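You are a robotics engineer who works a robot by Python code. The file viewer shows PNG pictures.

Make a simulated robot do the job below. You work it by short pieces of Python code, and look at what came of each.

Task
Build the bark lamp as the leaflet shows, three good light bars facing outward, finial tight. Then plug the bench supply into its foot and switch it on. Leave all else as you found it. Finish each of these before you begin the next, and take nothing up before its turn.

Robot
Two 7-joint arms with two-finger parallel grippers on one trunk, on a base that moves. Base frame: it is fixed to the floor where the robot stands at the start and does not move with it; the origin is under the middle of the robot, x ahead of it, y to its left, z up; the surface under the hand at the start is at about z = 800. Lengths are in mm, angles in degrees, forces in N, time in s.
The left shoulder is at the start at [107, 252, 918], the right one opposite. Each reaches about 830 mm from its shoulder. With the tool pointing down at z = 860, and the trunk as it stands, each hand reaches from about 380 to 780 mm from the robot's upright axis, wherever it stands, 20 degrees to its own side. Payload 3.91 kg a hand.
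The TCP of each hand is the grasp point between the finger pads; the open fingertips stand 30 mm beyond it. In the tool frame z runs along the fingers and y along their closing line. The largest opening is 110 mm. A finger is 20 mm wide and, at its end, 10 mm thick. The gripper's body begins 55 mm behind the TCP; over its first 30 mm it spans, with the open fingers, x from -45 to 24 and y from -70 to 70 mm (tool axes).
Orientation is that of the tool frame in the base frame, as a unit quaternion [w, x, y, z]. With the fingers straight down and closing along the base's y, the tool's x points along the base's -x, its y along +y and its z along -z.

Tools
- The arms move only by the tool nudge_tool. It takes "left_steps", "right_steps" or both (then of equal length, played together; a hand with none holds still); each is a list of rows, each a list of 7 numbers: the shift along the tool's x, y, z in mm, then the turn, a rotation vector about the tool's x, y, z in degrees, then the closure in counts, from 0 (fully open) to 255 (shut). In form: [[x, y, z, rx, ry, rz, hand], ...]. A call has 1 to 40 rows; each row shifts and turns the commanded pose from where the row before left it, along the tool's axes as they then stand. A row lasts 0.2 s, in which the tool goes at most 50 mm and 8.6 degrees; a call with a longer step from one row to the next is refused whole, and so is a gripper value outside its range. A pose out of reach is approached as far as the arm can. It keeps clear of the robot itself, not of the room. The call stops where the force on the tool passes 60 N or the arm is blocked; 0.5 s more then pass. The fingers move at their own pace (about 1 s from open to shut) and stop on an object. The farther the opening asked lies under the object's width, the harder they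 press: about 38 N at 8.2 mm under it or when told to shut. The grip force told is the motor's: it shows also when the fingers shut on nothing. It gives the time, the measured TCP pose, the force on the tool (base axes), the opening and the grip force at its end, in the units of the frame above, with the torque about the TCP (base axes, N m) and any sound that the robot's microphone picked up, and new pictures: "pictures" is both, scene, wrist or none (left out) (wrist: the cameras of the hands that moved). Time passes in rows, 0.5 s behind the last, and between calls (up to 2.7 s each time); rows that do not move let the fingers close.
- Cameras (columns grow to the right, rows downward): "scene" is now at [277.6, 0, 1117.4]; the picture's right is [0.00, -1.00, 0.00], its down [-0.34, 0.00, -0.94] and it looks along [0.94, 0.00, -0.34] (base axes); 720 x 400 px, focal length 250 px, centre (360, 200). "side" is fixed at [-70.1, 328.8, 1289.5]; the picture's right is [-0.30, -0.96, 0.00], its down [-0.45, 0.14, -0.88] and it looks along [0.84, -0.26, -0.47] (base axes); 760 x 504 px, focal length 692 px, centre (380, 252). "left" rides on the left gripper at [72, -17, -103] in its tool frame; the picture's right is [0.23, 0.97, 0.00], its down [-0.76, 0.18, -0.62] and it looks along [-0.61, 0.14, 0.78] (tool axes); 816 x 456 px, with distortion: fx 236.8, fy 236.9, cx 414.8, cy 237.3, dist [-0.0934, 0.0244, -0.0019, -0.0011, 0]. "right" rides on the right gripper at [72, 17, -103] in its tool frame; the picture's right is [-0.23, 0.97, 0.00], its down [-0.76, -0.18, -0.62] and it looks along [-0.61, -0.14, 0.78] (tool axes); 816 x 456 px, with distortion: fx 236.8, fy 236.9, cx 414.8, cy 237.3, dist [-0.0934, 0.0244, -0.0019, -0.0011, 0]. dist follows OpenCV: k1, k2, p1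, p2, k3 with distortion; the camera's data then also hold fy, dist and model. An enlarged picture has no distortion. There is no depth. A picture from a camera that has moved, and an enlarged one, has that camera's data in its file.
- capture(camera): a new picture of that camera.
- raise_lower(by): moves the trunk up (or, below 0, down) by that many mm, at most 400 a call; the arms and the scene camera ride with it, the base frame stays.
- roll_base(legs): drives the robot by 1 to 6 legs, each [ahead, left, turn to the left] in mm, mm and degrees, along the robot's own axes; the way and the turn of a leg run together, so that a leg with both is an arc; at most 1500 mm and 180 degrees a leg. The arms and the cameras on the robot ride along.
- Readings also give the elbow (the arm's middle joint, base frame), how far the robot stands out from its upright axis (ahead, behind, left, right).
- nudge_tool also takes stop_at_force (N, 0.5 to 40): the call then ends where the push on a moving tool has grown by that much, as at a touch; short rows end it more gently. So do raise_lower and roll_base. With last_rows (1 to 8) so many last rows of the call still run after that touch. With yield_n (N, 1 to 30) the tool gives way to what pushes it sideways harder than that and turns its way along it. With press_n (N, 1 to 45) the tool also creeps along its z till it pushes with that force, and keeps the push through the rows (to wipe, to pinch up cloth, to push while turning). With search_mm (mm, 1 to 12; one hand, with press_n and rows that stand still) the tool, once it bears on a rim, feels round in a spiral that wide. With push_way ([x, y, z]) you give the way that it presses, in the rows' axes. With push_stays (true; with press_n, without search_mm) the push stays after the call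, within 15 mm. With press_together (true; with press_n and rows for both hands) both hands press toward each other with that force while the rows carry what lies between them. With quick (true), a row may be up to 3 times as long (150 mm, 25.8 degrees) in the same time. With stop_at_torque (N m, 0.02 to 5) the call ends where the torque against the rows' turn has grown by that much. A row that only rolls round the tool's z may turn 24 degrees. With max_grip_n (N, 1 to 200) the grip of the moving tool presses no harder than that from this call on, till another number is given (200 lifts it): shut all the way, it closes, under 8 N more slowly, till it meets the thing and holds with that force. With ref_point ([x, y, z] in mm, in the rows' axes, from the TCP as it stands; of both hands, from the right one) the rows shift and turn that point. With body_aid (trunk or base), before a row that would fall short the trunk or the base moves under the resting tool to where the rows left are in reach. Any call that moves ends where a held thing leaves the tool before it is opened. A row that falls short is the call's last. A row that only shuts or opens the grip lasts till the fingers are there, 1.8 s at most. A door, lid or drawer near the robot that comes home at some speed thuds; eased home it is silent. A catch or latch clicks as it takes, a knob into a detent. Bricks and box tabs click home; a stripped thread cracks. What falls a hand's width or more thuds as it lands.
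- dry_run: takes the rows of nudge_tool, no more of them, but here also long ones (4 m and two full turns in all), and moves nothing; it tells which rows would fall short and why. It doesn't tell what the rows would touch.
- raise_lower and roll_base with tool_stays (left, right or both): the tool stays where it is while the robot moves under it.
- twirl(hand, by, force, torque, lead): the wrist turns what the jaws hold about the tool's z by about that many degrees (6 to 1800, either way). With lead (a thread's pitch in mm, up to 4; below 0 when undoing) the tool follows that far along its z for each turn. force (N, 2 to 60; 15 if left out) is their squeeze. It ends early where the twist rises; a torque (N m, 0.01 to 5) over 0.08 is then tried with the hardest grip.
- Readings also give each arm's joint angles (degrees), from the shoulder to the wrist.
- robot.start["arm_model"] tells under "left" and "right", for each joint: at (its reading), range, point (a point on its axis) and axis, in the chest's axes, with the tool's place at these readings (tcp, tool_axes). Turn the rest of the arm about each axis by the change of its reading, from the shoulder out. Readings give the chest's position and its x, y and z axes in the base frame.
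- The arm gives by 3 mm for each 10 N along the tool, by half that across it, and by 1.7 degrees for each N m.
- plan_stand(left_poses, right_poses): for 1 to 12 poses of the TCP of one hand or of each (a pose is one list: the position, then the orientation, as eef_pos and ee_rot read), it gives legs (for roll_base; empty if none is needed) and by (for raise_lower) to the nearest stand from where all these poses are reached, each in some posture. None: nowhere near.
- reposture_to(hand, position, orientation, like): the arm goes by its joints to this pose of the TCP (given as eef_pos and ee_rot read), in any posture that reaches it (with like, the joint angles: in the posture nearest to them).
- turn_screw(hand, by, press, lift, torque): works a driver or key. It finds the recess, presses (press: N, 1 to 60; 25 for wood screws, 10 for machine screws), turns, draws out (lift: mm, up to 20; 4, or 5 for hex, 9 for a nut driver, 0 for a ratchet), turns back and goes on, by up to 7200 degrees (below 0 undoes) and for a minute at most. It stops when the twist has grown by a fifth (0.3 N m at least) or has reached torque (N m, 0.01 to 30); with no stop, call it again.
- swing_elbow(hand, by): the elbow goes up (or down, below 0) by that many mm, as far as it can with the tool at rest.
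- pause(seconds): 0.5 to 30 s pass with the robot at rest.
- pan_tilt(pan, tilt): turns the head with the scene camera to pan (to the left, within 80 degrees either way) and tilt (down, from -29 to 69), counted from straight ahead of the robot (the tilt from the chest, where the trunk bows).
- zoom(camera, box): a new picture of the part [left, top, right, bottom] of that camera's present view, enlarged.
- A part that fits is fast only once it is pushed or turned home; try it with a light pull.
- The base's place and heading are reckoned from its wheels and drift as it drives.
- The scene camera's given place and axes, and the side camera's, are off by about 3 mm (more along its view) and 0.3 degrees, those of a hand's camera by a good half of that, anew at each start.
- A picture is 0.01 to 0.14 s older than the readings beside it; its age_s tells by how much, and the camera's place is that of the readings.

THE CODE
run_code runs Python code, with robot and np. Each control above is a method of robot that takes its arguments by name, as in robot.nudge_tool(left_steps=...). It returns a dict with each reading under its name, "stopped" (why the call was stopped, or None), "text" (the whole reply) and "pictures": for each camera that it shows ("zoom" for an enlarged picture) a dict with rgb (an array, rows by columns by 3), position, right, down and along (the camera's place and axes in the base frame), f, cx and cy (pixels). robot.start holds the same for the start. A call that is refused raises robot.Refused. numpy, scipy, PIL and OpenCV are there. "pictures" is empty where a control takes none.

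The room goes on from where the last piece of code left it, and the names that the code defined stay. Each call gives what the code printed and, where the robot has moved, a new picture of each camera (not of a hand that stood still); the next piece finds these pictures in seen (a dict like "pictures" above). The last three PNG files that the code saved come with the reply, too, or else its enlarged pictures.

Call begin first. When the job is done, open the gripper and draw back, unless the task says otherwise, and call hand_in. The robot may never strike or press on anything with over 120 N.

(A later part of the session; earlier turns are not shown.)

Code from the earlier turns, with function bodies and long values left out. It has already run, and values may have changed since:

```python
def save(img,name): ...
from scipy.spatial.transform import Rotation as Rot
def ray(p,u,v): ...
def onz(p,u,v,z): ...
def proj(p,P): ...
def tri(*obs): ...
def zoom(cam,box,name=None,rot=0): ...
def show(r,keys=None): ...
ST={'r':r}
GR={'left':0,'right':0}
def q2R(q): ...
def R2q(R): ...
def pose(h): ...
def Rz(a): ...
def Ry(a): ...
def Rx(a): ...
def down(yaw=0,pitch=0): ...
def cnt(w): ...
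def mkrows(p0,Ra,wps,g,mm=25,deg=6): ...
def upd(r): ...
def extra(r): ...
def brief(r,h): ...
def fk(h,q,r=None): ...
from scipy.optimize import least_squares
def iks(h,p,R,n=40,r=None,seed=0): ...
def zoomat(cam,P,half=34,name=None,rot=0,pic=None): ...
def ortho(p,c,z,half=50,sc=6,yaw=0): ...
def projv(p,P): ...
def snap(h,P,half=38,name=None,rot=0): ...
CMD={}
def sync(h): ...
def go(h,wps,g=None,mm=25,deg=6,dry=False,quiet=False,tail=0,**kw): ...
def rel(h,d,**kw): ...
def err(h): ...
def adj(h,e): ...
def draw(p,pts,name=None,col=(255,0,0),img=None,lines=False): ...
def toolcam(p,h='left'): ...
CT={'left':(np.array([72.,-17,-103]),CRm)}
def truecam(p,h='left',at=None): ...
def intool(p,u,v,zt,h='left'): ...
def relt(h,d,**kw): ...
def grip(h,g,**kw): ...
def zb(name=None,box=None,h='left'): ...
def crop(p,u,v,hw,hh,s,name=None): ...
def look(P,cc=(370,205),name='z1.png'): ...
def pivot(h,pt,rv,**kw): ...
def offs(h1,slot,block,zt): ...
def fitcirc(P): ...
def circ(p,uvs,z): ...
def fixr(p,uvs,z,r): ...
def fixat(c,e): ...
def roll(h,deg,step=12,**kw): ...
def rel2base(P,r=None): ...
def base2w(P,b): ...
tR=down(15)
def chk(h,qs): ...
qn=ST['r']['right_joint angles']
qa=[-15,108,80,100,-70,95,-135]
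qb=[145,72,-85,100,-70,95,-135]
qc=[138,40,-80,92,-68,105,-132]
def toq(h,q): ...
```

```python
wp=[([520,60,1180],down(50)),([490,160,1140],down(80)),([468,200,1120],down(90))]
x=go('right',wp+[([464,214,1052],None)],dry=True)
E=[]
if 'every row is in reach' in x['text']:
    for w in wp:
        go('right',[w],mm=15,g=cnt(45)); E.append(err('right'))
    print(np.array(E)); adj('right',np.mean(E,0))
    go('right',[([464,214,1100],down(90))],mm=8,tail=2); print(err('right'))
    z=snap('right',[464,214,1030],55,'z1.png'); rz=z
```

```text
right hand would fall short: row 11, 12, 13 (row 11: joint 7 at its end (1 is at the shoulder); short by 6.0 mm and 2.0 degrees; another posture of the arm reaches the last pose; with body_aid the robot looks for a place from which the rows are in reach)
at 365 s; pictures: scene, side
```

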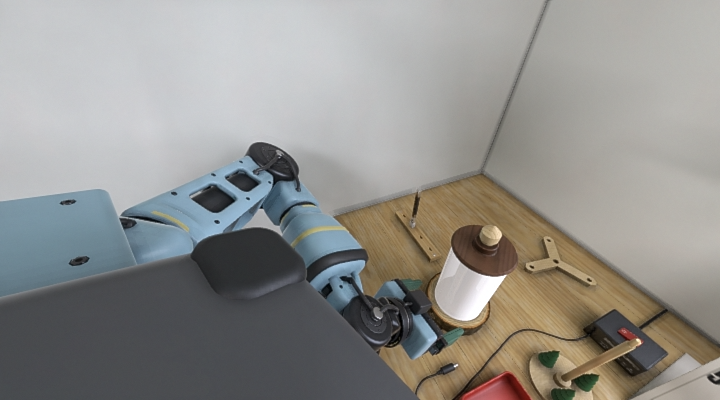

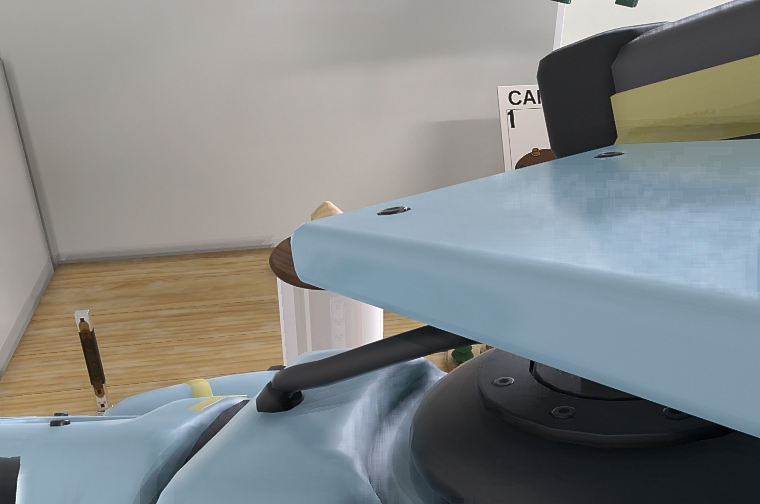

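```python
wp=[([520,60,1180],down(40)),([490,160,1140],down(45)),([468,200,1120],down(45))]
x=go('right',wp+[([464,214,1052],None)],dry=True)
E=[]
if 'every row is in reach' in x['text']:
    for w in wp:
        go('right',[w],mm=15,g=cnt(45)); E.append(err('right'))
    print(np.array(E)); adj('right',np.mean(E,0))
    go('right',[([464,214,1100],down(45))],mm=8,tail=2); print(err('right'))
    rz=snap('right',[464,214,1030],55,'z1.png')
```

```text
every row is in reach
right t 367.4 pos [ 518.3   59.4 1180.1] z-axis [-0. -0. -1.] yaw 40.2 F [0.2, 0.5, 0.1] T [-0.01, 0.01, 0.0] w 44.7 gf 0.0
   q [137.4, 16.8, -86.0, 78.9, -70.0, 104.2, -140.2] elbow [441.1, -226.6, 1286.8] stopped None ["right joints allow a turn about the tool's z of: [330.0, -30.0]"]
right t 369.5 pos [ 488.7  161.  1140. ] z-axis [-0. -0. -1.] yaw 45.2 F [-0.5, 0.0, 0.2] T [0.04, 0.0, 0.02] w 44.7 gf 0.0
   q [134.2, 1.6, -87.6, 69.2, -72.3, 99.5, -141.0] elbow [430.7, -136.7, 1272.8] stopped None ["right joints allow a turn about the tool's z of: [340.0, -30.0]"]
right t 370.8 pos [ 466.2  200.2 1120.6] z-axis [-0. -0. -1.] yaw 45.0 F [0.5, 0.5, 0.2] T [0.02, -0.03, -0.02] w 44.7 gf 0.1
   q [132.7, -5.0, -88.1, 65.3, -73.4, 97.7, -138.7] elbow [419.0, -99.5, 1263.4] stopped None ["right joints allow a turn about the tool's z of: [280.0, -30.0]"]
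[[-1.7  -0.6   0.1  -0.08  0.22  0.24]
 [-1.3   1.    0.   -0.09  0.21  0.18]
 [-1.8   0.2   0.6  -0.09  0.21  0.03]]
right t 372.0 pos [ 464.5  213.3 1101.2] z-axis [-0.    0.01 -1.  ] yaw 45.1 F [0.7, 0.0, -0.2] T [0.01, 0.0, -0.03] w 44.7 gf 0.0
   q [130.9, -6.9, -89.1, 64.2, -74.8, 95.6, -138.5] elbow [416.2, -89.2, 1251.9] stopped None ["right joints allow a turn about the tool's z of: [210.0, -30.0]"]
[ 0.5  -0.7   1.2   0.32  0.13  0.13]
at 372 s; pictures: scene, right, side, z1.png
```

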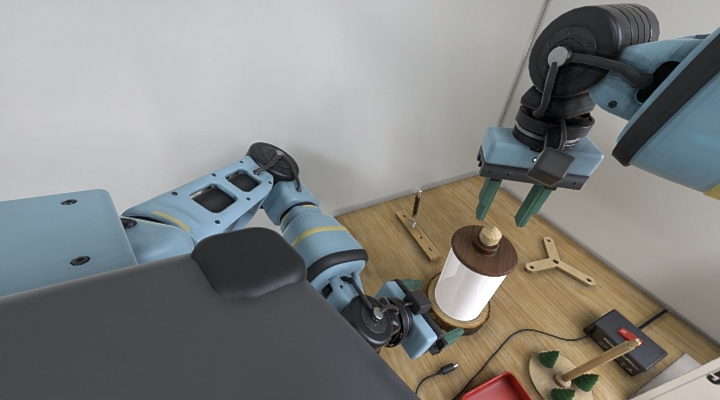

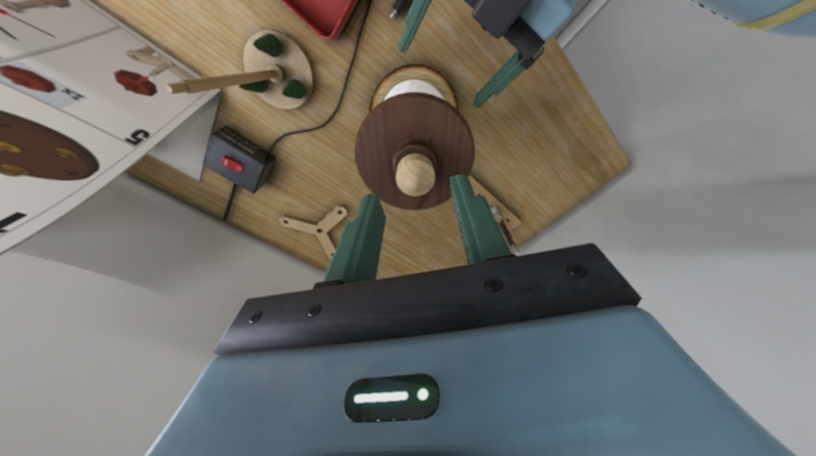

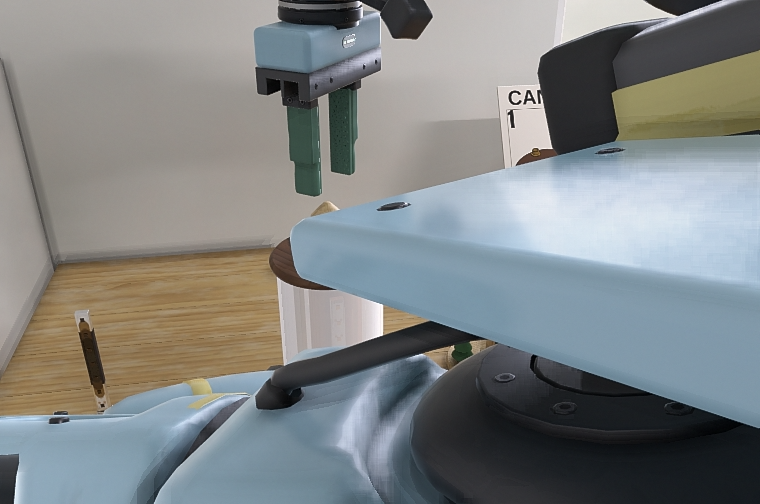

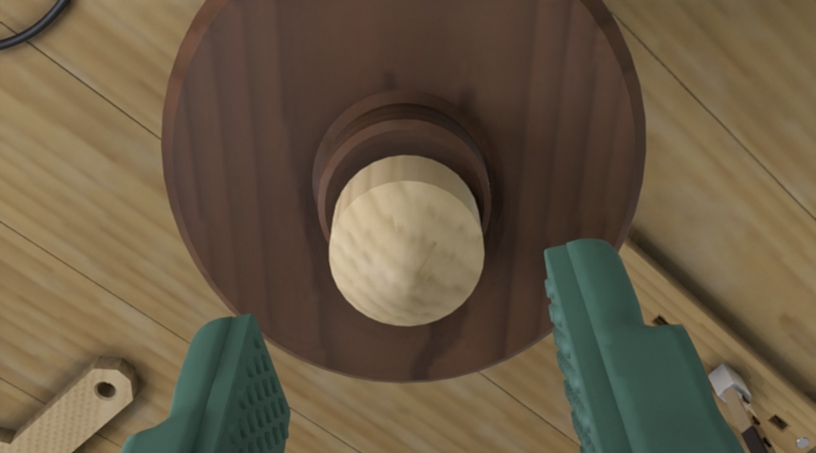

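```python
print(err('left'))
go('left',[([392,214.4,864],None)],mm=6,stop_at_force=3,tail=1); print(err('left'))
l1=zb('z1.png',[300,90,520,290])
```

```text
[ 0.7   0.    0.3   0.05 -0.03  0.15]
left t 373.4 pos [392.4 214.6 864.4] z-axis [ 0.82  0.   -0.57] yaw 0.2 F [0.4, 0.5, -0.3] T [0.0, 0.05, -0.04] w 100.2 gf 0.1
   q [96.0, 41.3, -113.8, 135.3, -2.7, -80.0, 99.5] elbow [198.7, 506.7, 1061.0] stopped None ["left joints allow a turn about the tool's z of: [300.0, -170.0]"]
[ 0.4   0.2   0.4   0.05 -0.03  0.15]
at 373 s; pictures: scene, left, side, z1.png
```

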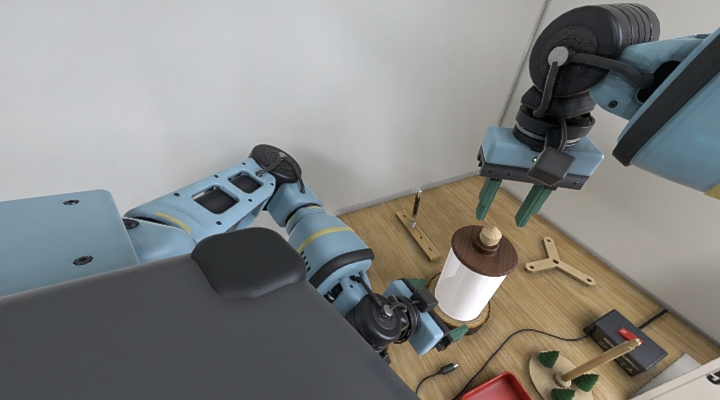

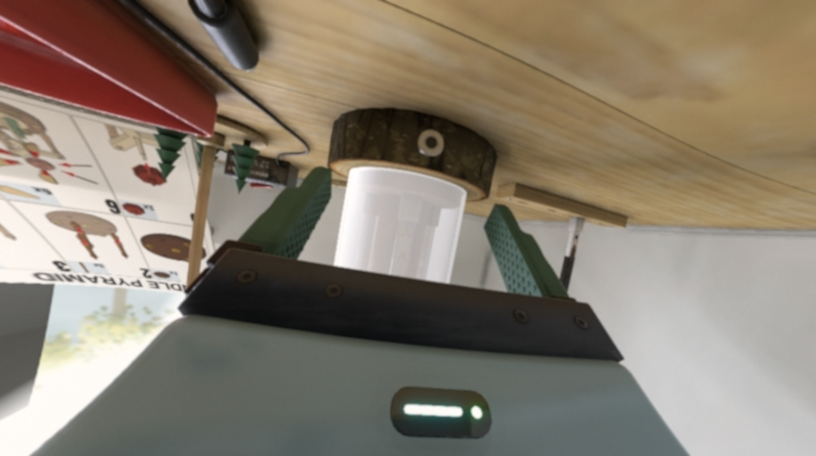

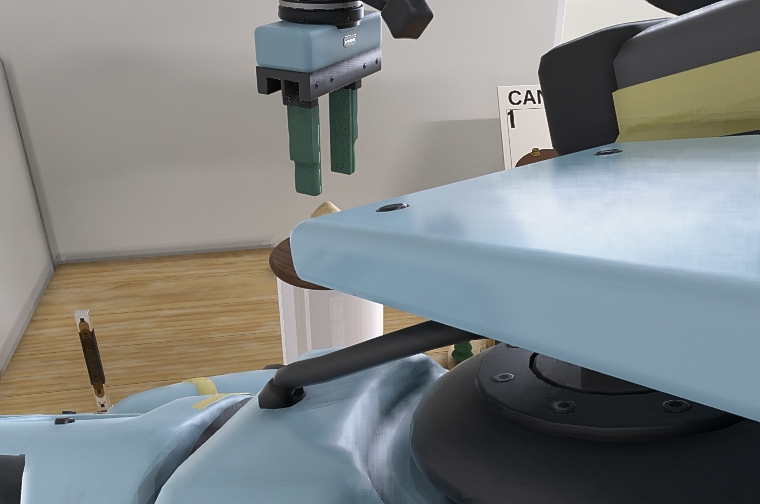

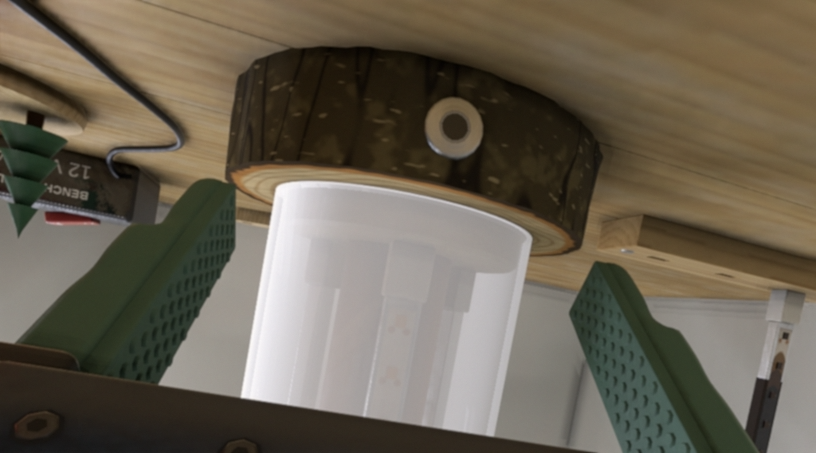

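```python
def cyl(p,L,Rr,r):
    o=np.array(p['position']); a=lambda uvs:np.mean([np.arctan2(*ray(p,*uv)[1][[1,0]]) for uv in uvs])
    a1,a2=a(L),a(Rr); m=(a1+a2)/2; D=r/np.sin(abs(a1-a2)/2); return o[:2]+D*np.array([np.cos(m),np.sin(m)])
t=truecam(l1,at=l1['cmd'])
SC=cyl(t,[(273,205),(243,395)],[(530,245),(496,430)],48); print('shade',SC)
o,d=ray(t,455,126)
for x in (396,398,400): print('socket',o+d*(x-o[0])/d[0])
yl=SC[1]-0.3
go('left',[([SC[0]-47,yl,862],None)],mm=3,stop_at_force=2.5,tail=1)
if not ST['r']['stopped']:
    rel('left',[0,0,-14],mm=1,stop_at_force=3,tail=1)
l2=zb('z1.png',[300,90,520,290]); rz=snap('right',[440,214,840],50,'z2.png'); zc=zoomat('scene',[440,214,850],40,'z3.png')
```

```text
shade [462.99 213.47]
socket [396.   216.09 815.78]
socket [398.   216.36 815.06]
socket [400.   216.63 814.34]
left t 375.6 pos [415.7 215.  861.2] z-axis [ 0.82  0.   -0.57] yaw 0.2 F [-0.4, 0.2, -0.9] T [0.02, -0.01, -0.01] w 100.2 gf 0.1
   q [97.4, 39.7, -112.9, 131.1, -0.3, -76.7, 99.3] elbow [206.1, 504.1, 1066.1] stopped None ["left joints allow a turn about the tool's z of: [300.0, -170.0]"]
left t 377.9 pos [417.2 213.6 855.9] z-axis [ 0.82  0.   -0.57] yaw 0.2 F [-0.3, 0.2, 0.3] T [-0.04, 0.02, 0.02] w 100.2 gf 0.1
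   q [96.5, 39.6, -113.0, 130.3, -1.2, -76.4, 99.5] elbow [204.7, 500.4, 1061.2] stopped stopped in row 9 (left hand): the force on the tool changed by as much as was asked; the commanded pose now lies on the row's line, as far along as the tool got ["left joints allow a turn about the tool's z of: [300.0, -170.0]", "stopped in row 9 (left hand): the force on the tool changed by as much as was asked; the commanded pose now lies on the row's line, as far along as the tool got"]
at 378 s; pictures: scene, left, side, z1.png, z2.png, z3.png
```

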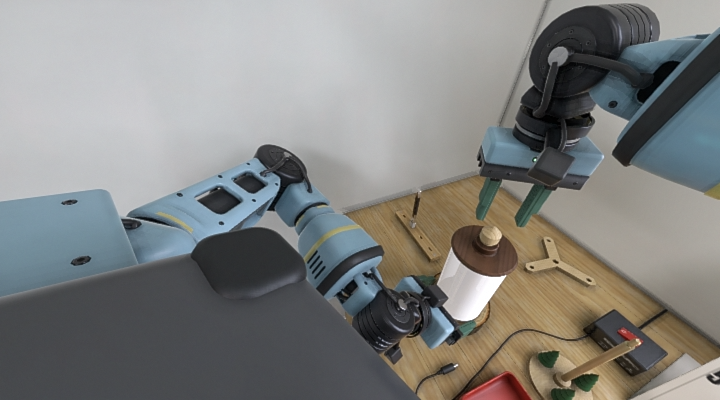

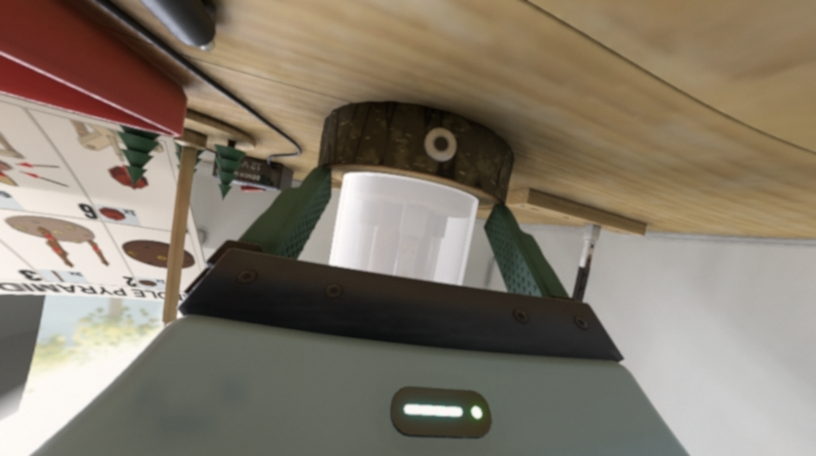

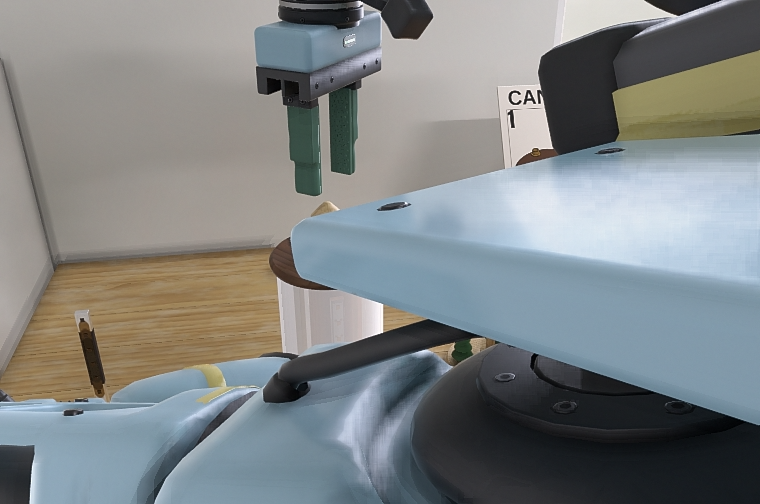

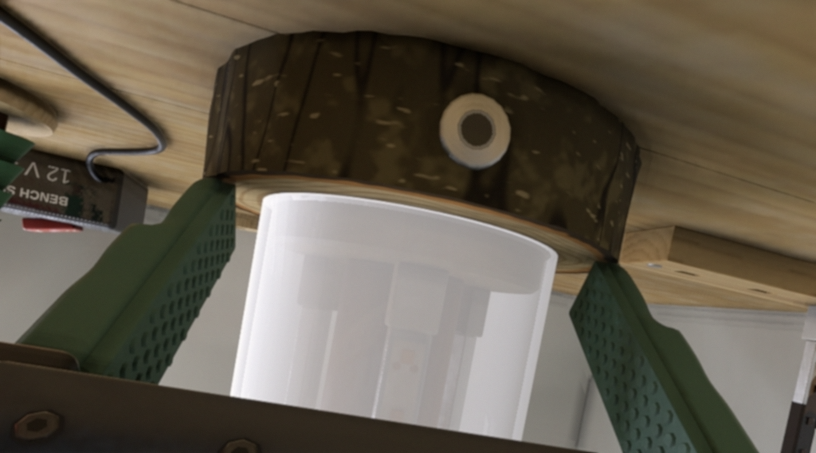

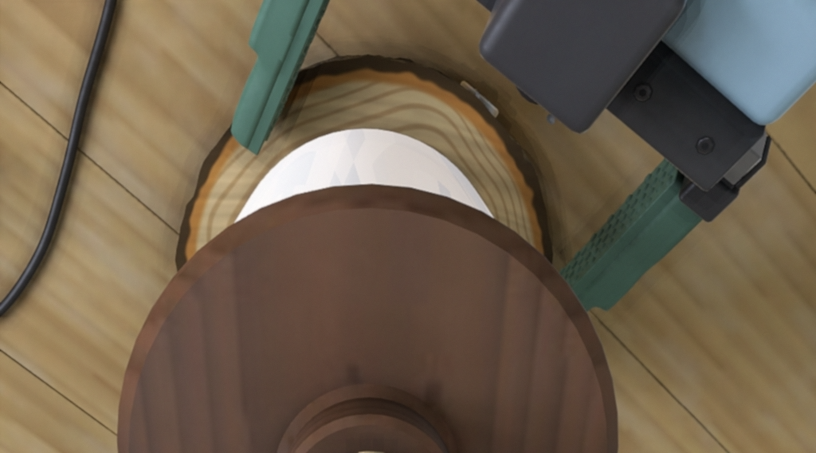

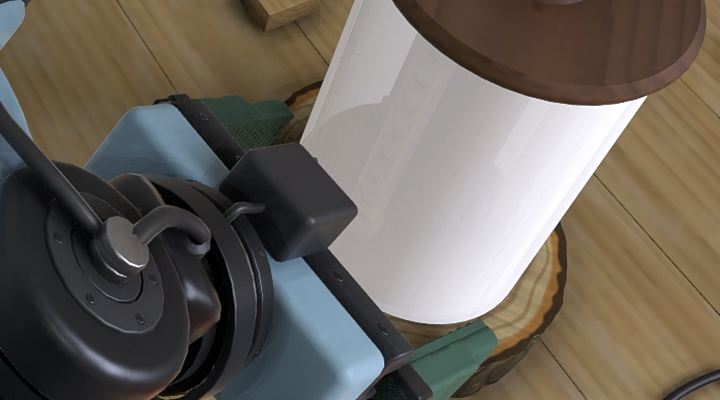

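```python
rel('left',[0,0,3],quiet=True); rel('left',[5,0,0],mm=2,stop_at_force=2.5,quiet=True)
rel('left',[0,0,-6],mm=1,stop_at_force=3,tail=1)
way=[float(v) for v in CMD['left'][1].T@np.array([0,0,-1.])]
r=upd(robot.nudge_tool(left_steps=[[0,0,0,0,0,0,GR['left']]]*8,press_n=22,push_way=way,push_stays=True)); sync('left'); brief(r,'left')
l2=zb('z1.png',[300,90,520,290]); rz=zb('z2.png',[335,120,495,230],'right')
```

```text
left t 381.1 pos [421.3 213.2 854.9] z-axis [ 0.82  0.   -0.57] yaw 0.3 F [-0.1, -0.3, 0.0] T [-0.02, 0.01, 0.0] w 100.2 gf 0.0
   q [96.3, 39.2, -112.2, 129.4, -0.7, -75.9, 99.0] elbow [203.7, 499.9, 1059.0] stopped stopped in row 6 (left hand): the force on the tool changed by as much as was asked; the commanded pose now lies on the row's line, as far along as the tool got ["left joints allow a turn about the tool's z of: [300.0, -170.0]", "stopped in row 6 (left hand): the force on the tool changed by as much as was asked; the commanded pose now lies on the row's line, as far along as the tool got"]
left t 382.8 pos [424.6 213.1 854.3] z-axis [ 0.84  0.   -0.55] yaw 0.2 F [0.0, 0.8, 21.9] T [-0.04, -0.43, 0.0] w 100.2 gf 0.1
   q [95.2, 39.3, -112.2, 128.9, -3.4, -75.8, 99.5] elbow [205.7, 497.5, 1057.4] stopped None ["left joints allow a turn about the tool's z of: [300.0, -170.0]"]
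at 383 s; pictures: scene, left, side, z1.png, z2.png
```

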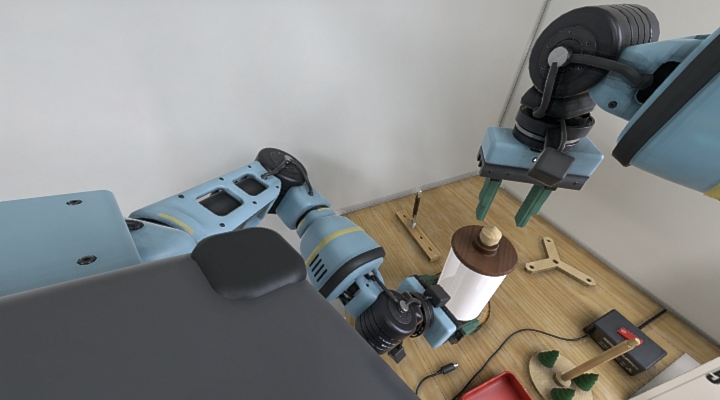

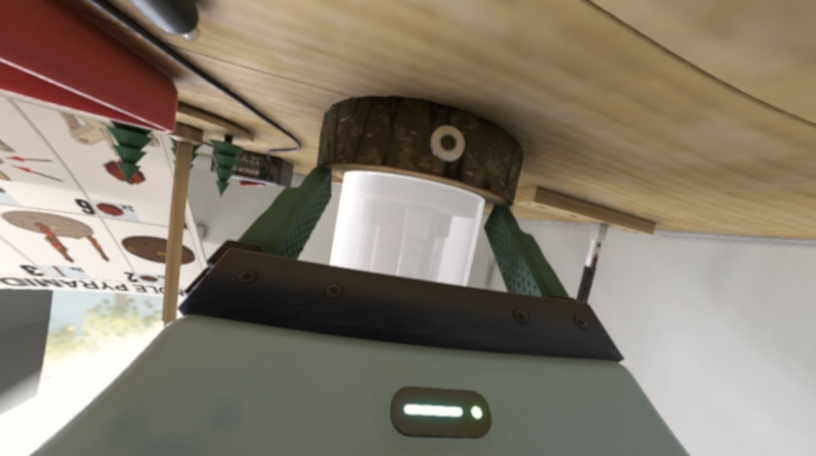

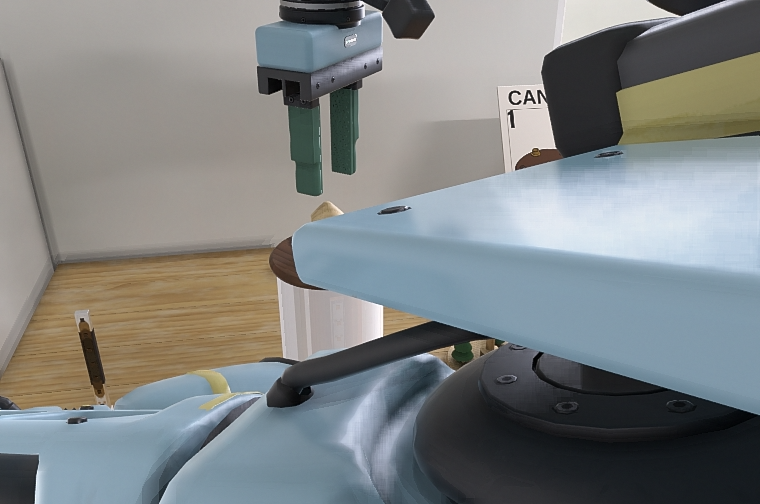

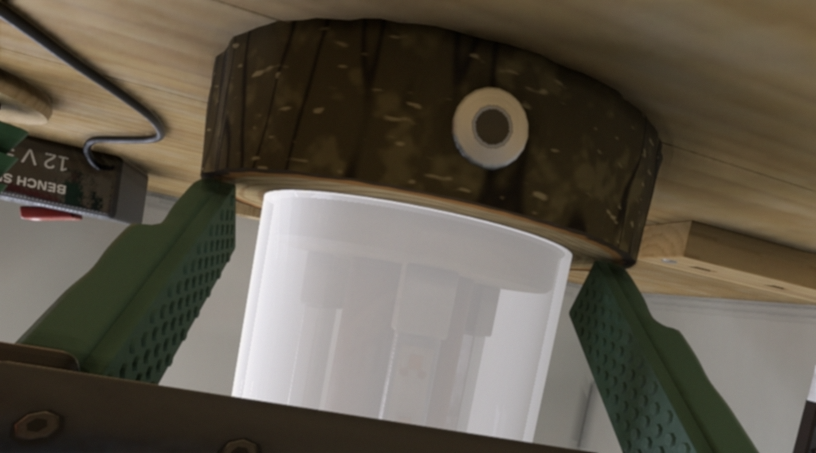

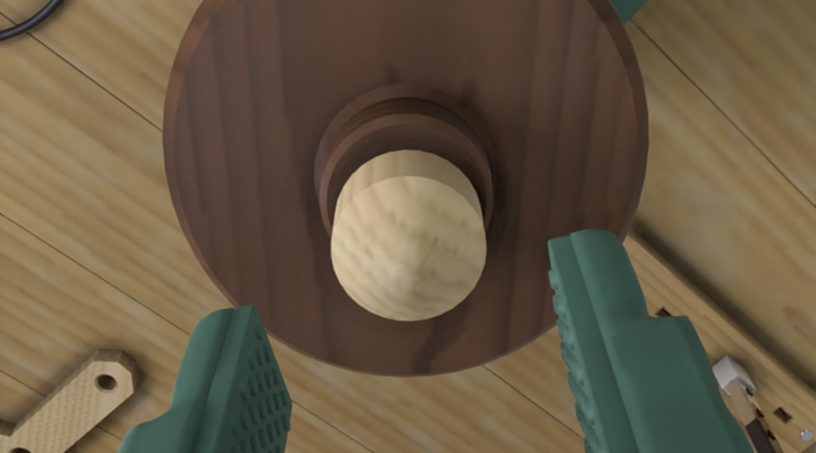

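```python
obs=[rz,dict(robot.start['pictures']['right'],tp=np.array(robot.start['right_eef_pos']),tR=q2R(robot.start['right_ee_rot']))]
CRr=Rot.from_matrix([o['tR'].T@np.stack([o['right'],o['down'],o['along']],1) for o in obs]).mean().as_matrix(); print(CRr, [o['tR'].T@(o['position']-o['tp']) for o in obs])
CT['right']=(np.array([72.,17,-103]),CRr)
tc=toolcam(rz,'right')
print([onz(tc,*uv,29) for uv in [(255,305),(291,405),(549,240)]])
for zt in (56,58,60,62): print(zt,circ(tc,[(331,248),(487,245),(408,321),(408,176),(355,195),(465,196),(355,301),(463,301)],zt)[:2])
for zt in (97,99,101): print(zt,circ(tc,[(163,140),(649,130),(405,376),(230,300),(575,305),(200,0),(610,0)],zt)[:2])
```

```text
[[-0.23 -0.76 -0.61]
 [ 0.97 -0.18 -0.14]
 [ 0.   -0.62  0.78]] [array([  72.92,   15.81, -106.43]), array([  71.79,   14.51, -104.31])]
[array([  9.42, -21.99,  29.  ]), array([ -9.7 , -22.18,  29.  ]), array([ 9.68, 23.97, 29.  ])]
56 (array([0.42, 0.55]), np.float64(14.06))
58 (array([-0.49,  0.34]), np.float64(14.23))
60 (array([-1.39,  0.13]), np.float64(14.41))
62 (array([-2.29, -0.07]), np.float64(14.59))
97 (array([ 0.38, -0.24]), np.float64(51.48))
99 (array([-0.33, -0.41]), np.float64(52.0))
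101 (array([-1.05, -0.58]), np.float64(52.51))
at 383 s; pictures: none, as the robot has not moved
```

```python
CT['right']=(np.array([73.,16.3,-104.7]),CRr)
relt('right',[-0.5,-0.7,0],quiet=True)
p=CMD['right'][0]
go('right',[([p[0],p[1],1054],None)],mm=5,stop_at_force=3,tail=2); print(err('right'),ST['r']['left_wrist_force'])
rz=zb('z2.png',[345,165,481,241],'right')
```

```text
right t 386.4 pos [ 465.9  214.8 1054.9] z-axis [-0.    0.01 -1.  ] yaw 45.1 F [0.1, 0.5, 0.6] T [0.01, -0.05, 0.0] w 44.7 gf 0.1
   q [126.7, -6.2, -91.6, 66.9, -77.7, 91.7, -137.4] elbow [425.1, -91.3, 1226.2] stopped None ["right joints allow a turn about the tool's z of: [260.0, -30.0]"]
[1.05 0.94 0.9  0.36 0.03 0.13] [0.9, 0.3, 20.2]
at 386 s; pictures: scene, right, side, z2.png
```

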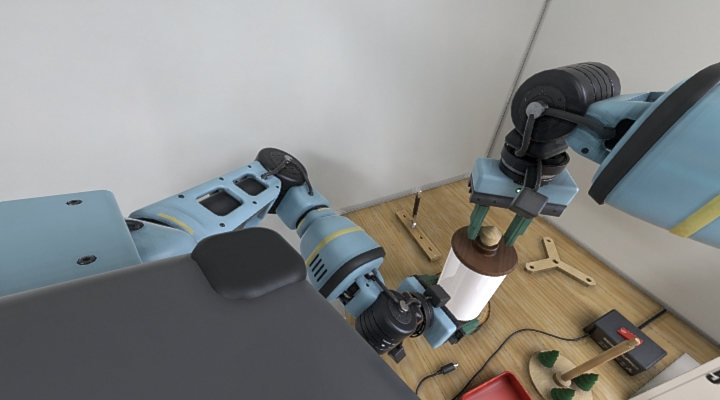

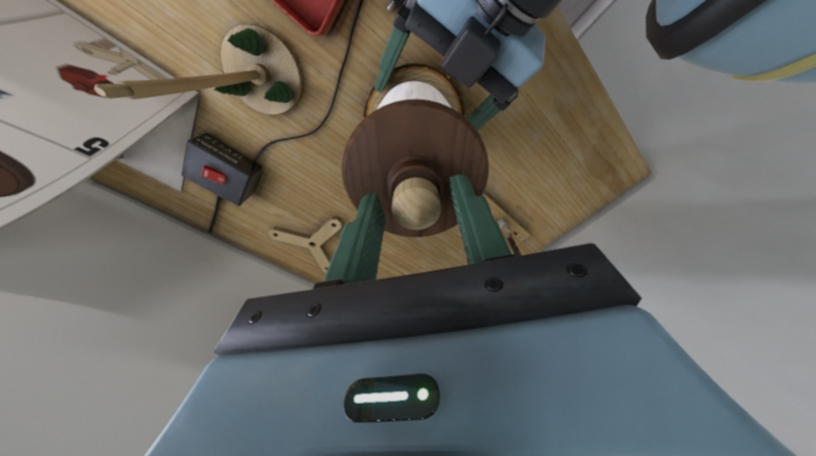

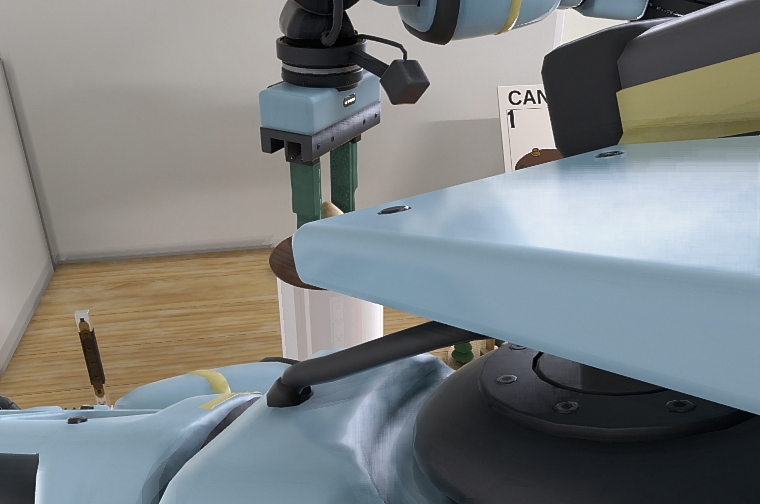

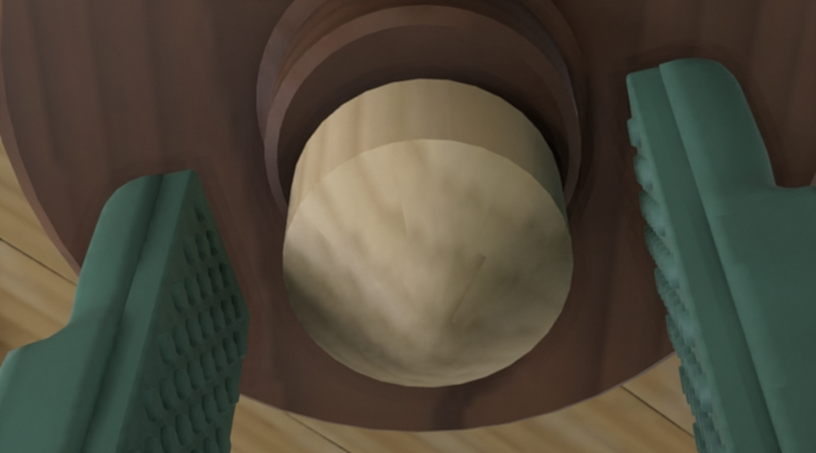

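```python
tc=toolcam(rz,'right')
print([onz(tc,*uv,29) for uv in [(193,169),(249,320),(626,74)]])
TP=[(283,265),(573,262),(428,387),(428,139),(325,175),(530,176),(325,350),(530,350)]
for zt in (11,13,15): print(zt,circ(tc,TP,zt)[:2])
for zt in (25,27,29): print(zt,circ(tc,[(428,78),(345,103),(510,104),(302,155),(553,155)],zt)[:2])
```

```text
[array([  9.77, -23.36,  29.  ]), array([-10.14, -23.38,  29.  ]), array([ 9.95, 23.17, 29.  ])]
11 (array([2.6 , 0.64]), np.float64(14.07))
13 (array([1.38, 0.36]), np.float64(14.31))
15 (array([0.16, 0.09]), np.float64(14.55))
25 (array([2.13, 0.53]), np.float64(14.12))
27 (array([1.04, 0.29]), np.float64(14.33))
29 (array([-0.05,  0.04]), np.float64(14.55))
at 386 s; pictures: none, as the robot has not moved
```

```python
relt('right',[0.7,0.3,0],quiet=True)
r=upd(robot.twirl(hand='right',by=720,force=15,lead=1.0)); sync('right'); brief(r,'right'); print('left',r['left_wrist_force'],r['left_torque'])
l2=zb('z1.png',[300,90,520,290]); rz=zb('z2.png',[335,140,495,245],'right'); zc=zoomat('scene',[464,214,1025],34,'z3.png')
```

```text
right t 426.4 pos [ 464.3  214.  1053.3] z-axis [-0.    0.01 -1.  ] yaw -135.1 F [0.7, 1.0, -0.7] T [-0.01, -0.01, 0.01] w 44.0 gf 0.0
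   q [123.4, -5.9, -88.5, 67.5, -81.7, 93.3, 43.5] elbow [425.9, -90.5, 1218.0] stopped None ['fingers rolled: 720.0', 'strokes: 6']
left [0.5, 0.4, 23.7] [0.0, -0.48, 0.0]
at 426 s; pictures: scene, right, side, z1.png, z2.png, z3.png
```

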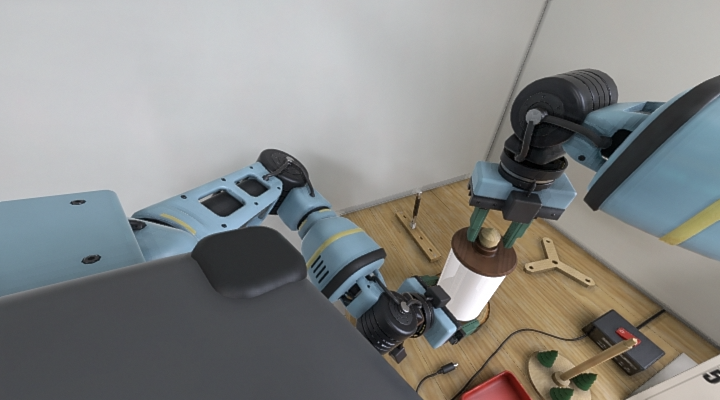

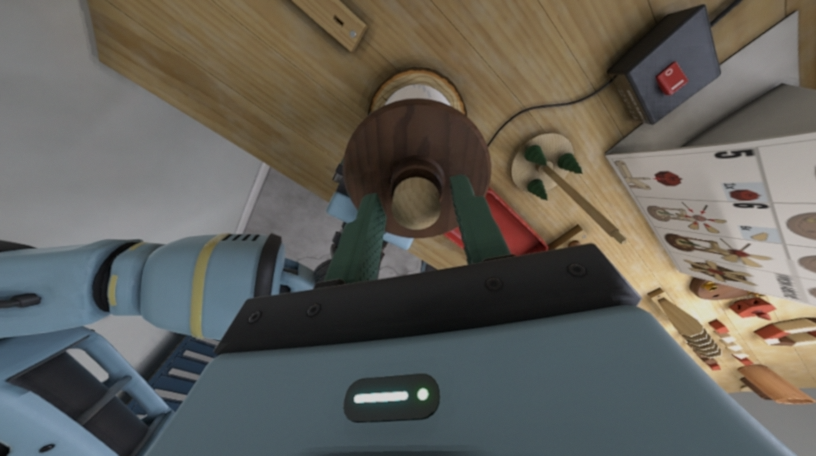

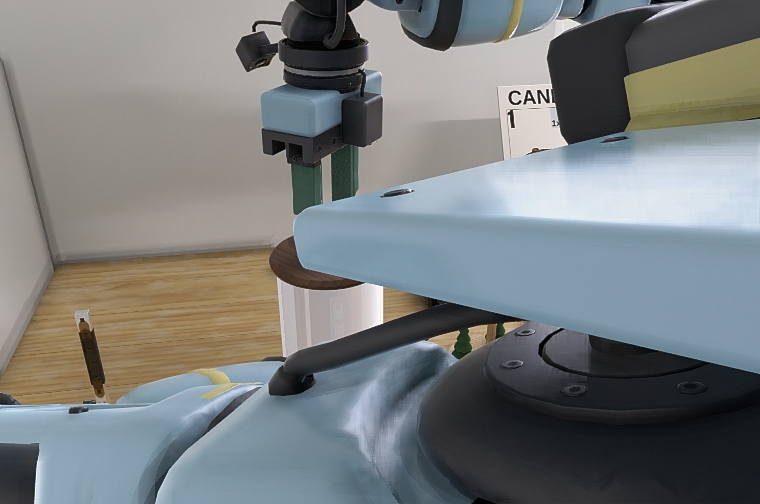

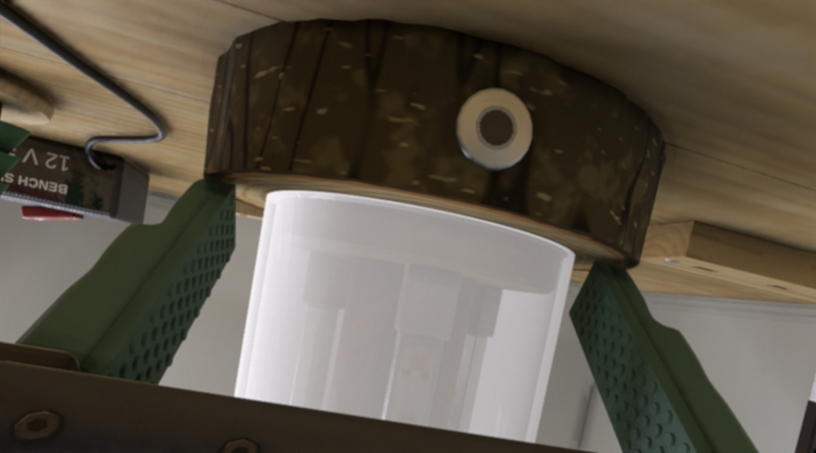

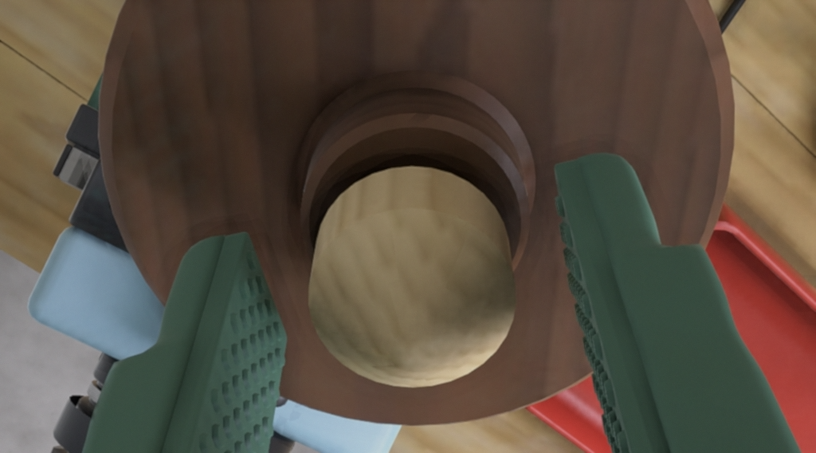

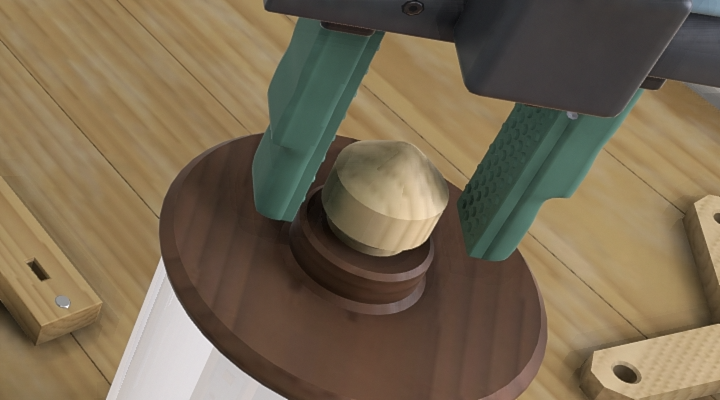

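```python
def fitr(p,uvs,r,z0):
    s=least_squares(lambda z:circ(p,uvs,z[0])[1]-r if False else np.linalg.norm(np.array([onz(p,*uv,z[2])[:2] for uv in uvs])-z[:2],axis=1)-r,[0,0,z0]); return np.round(s.x,2)
tc=toolcam(rz,'right')
print('finial',fitr(tc,[(309,300),(516,295),(413,387),(413,208),(340,362),(485,362),(345,232),(482,230)],14.45,14),'disc',fitr(tc,[(97,125),(735,105),(415,425),(165,305),(700,250),(125,0),(712,0),(560,390)],52.9,52))
r=upd(robot.twirl(hand='right',by=720,force=15,lead=1.0,torque=0.25)); sync('right'); brief(r,'right'); print('left',r['left_wrist_force'],r['left_torque'])
l2=zb('z1.png',[300,90,520,290]); rz=zb('z2.png',[335,140,495,245],'right'); zc=zoomat('scene',[464,214,1025],34,'z3.png')
```

```text
finial [ 0.97  0.25 14.1 ] disc [ 1.36  1.02 52.83]
right t 461.0 pos [ 464.8  213.4 1053.4] z-axis [ 0.    0.01 -1.  ] yaw 148.4 F [-0.1, 0.4, -0.3] T [-0.03, -0.03, 0.03] w 43.3 gf 0.0
   q [123.4, -5.9, -88.6, 67.5, -81.7, 93.2, 119.9] elbow [425.9, -90.5, 1218.0] stopped the twist at the wrist rose to the torque asked for ['fingers rolled: 430.0', 'strokes: 5', 'stopped: the twist at the wrist rose to the torque asked for']
left [-0.2, 0.2, 23.2] [0.01, -0.44, 0.02]
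at 461 s; pictures: scene, right, side, z1.png, z2.png, z3.png
```

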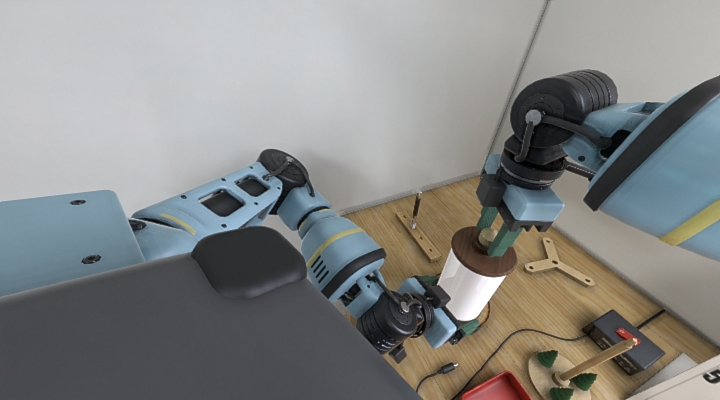

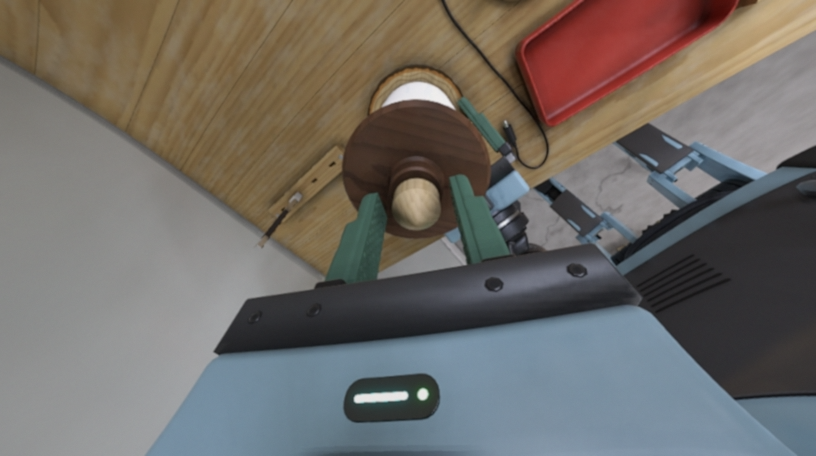

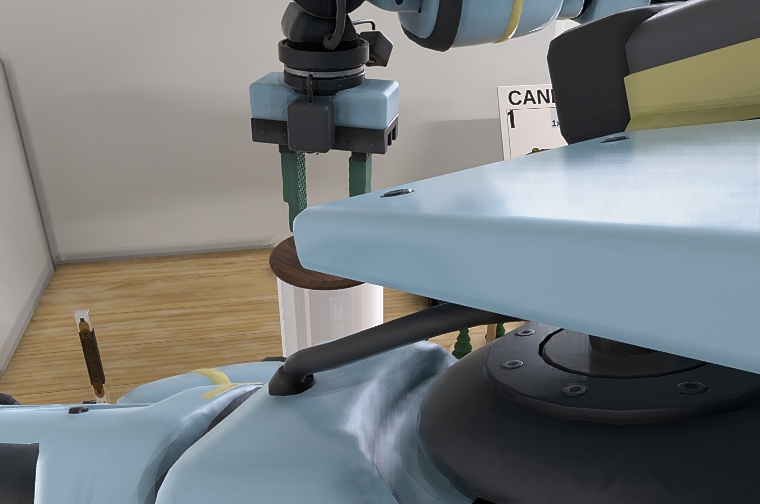

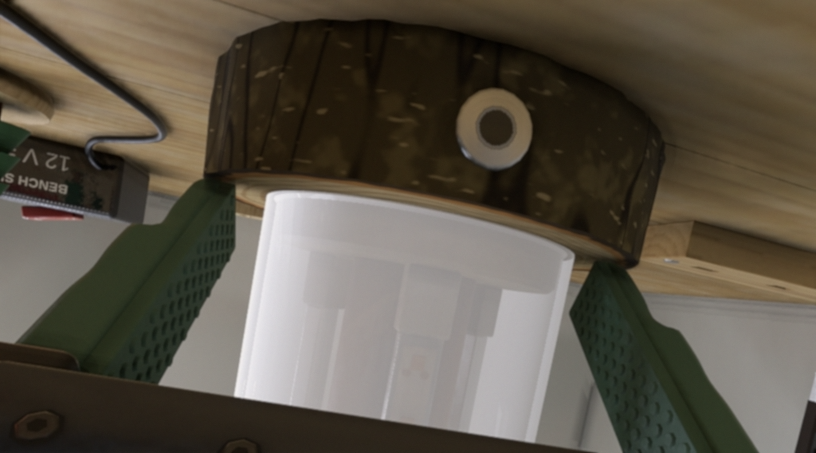

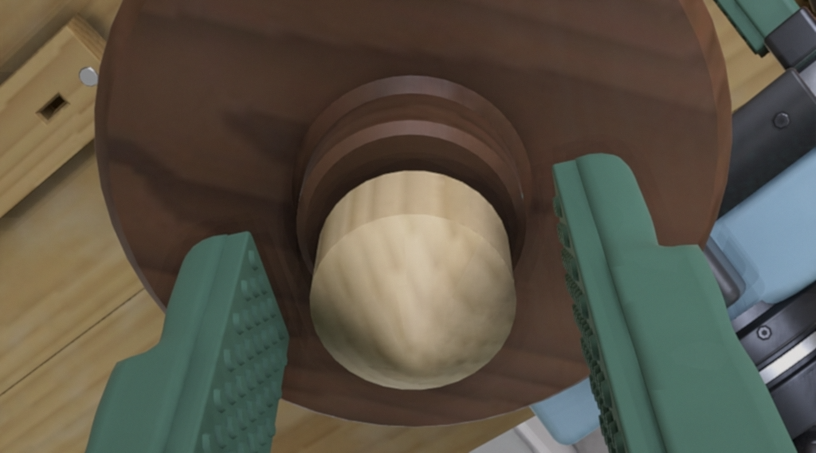

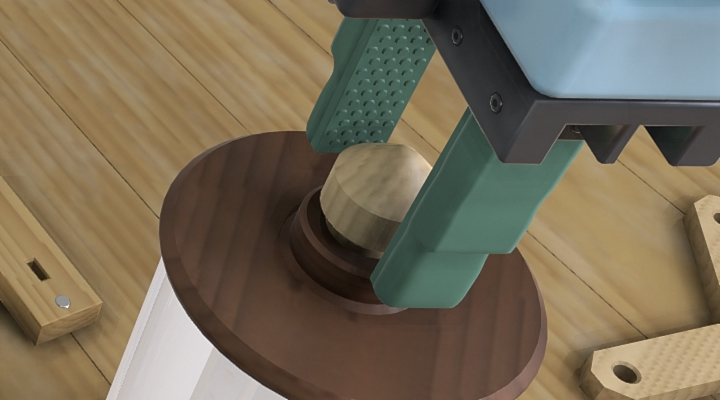

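```python
grip('right',255,max_grip_n=200)
r=upd(robot.pause(seconds=1)); T0=r['right_torque'][2]; print('T0',r['right_torque'],r['right_wrist_force'])
fa=zb(None,[345,165,481,241],'right')
tot=0
for i in range(8):
    r=upd(robot.nudge_tool(right_steps=[[0,0,0,0,0,1.0,255]]+[[0,0,0,0,0,0,255]]*3)); tot+=1.0
    p,R=pose('right'); print(tot,'Tz',r['right_torque'][2],'left Tz',r['left_torque'][2],'q7',r['right_joint angles'][6],r['right_wrist_force'],extra(r)[1:])
    if abs(r['right_torque'][2]-T0)>0.33: break
sync('right')
```

```text
right t 462.0 pos [ 464.3  215.2 1053.8] z-axis [ 0.    0.01 -1.  ] yaw 148.4 F [0.2, 0.4, 0.9] T [-0.03, -0.01, 0.0] w 27.4 gf 38.2
   q [123.5, -5.9, -88.6, 67.5, -81.8, 93.2, 119.9] elbow [425.9, -90.5, 1218.0] stopped None ["right joints allow a turn about the tool's z of: [50.0, -290.0]"]
T0 [-0.01, 0.01, 0.02] [-0.9, 0.7, 0.7]
1.0 Tz 0.15 left Tz -0.02 q7 120.2 [-0.1, 0.7, 0.8] []
2.0 Tz 0.13 left Tz -0.03 q7 121.1 [-0.1, 0.7, 1.1] []
3.0 Tz 0.19 left Tz 0.02 q7 122.1 [-0.7, 0.7, 0.5] []
4.0 Tz 0.19 left Tz 0.0 q7 123.2 [-1.2, 1.2, 0.6] []
5.0 Tz 0.19 left Tz -0.05 q7 124.2 [-1.0, 1.2, 0.5] []
6.0 Tz 0.22 left Tz 0.0 q7 125.3 [-0.5, 1.2, 0.6] []
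7.0 Tz 0.17 left Tz -0.02 q7 126.3 [-0.7, 1.5, 0.4] []
8.0 Tz 0.19 left Tz 0.01 q7 127.0 [-0.4, 0.6, 0.1] []
at 470 s; pictures: scene, right, side, 536_zoom.png
```

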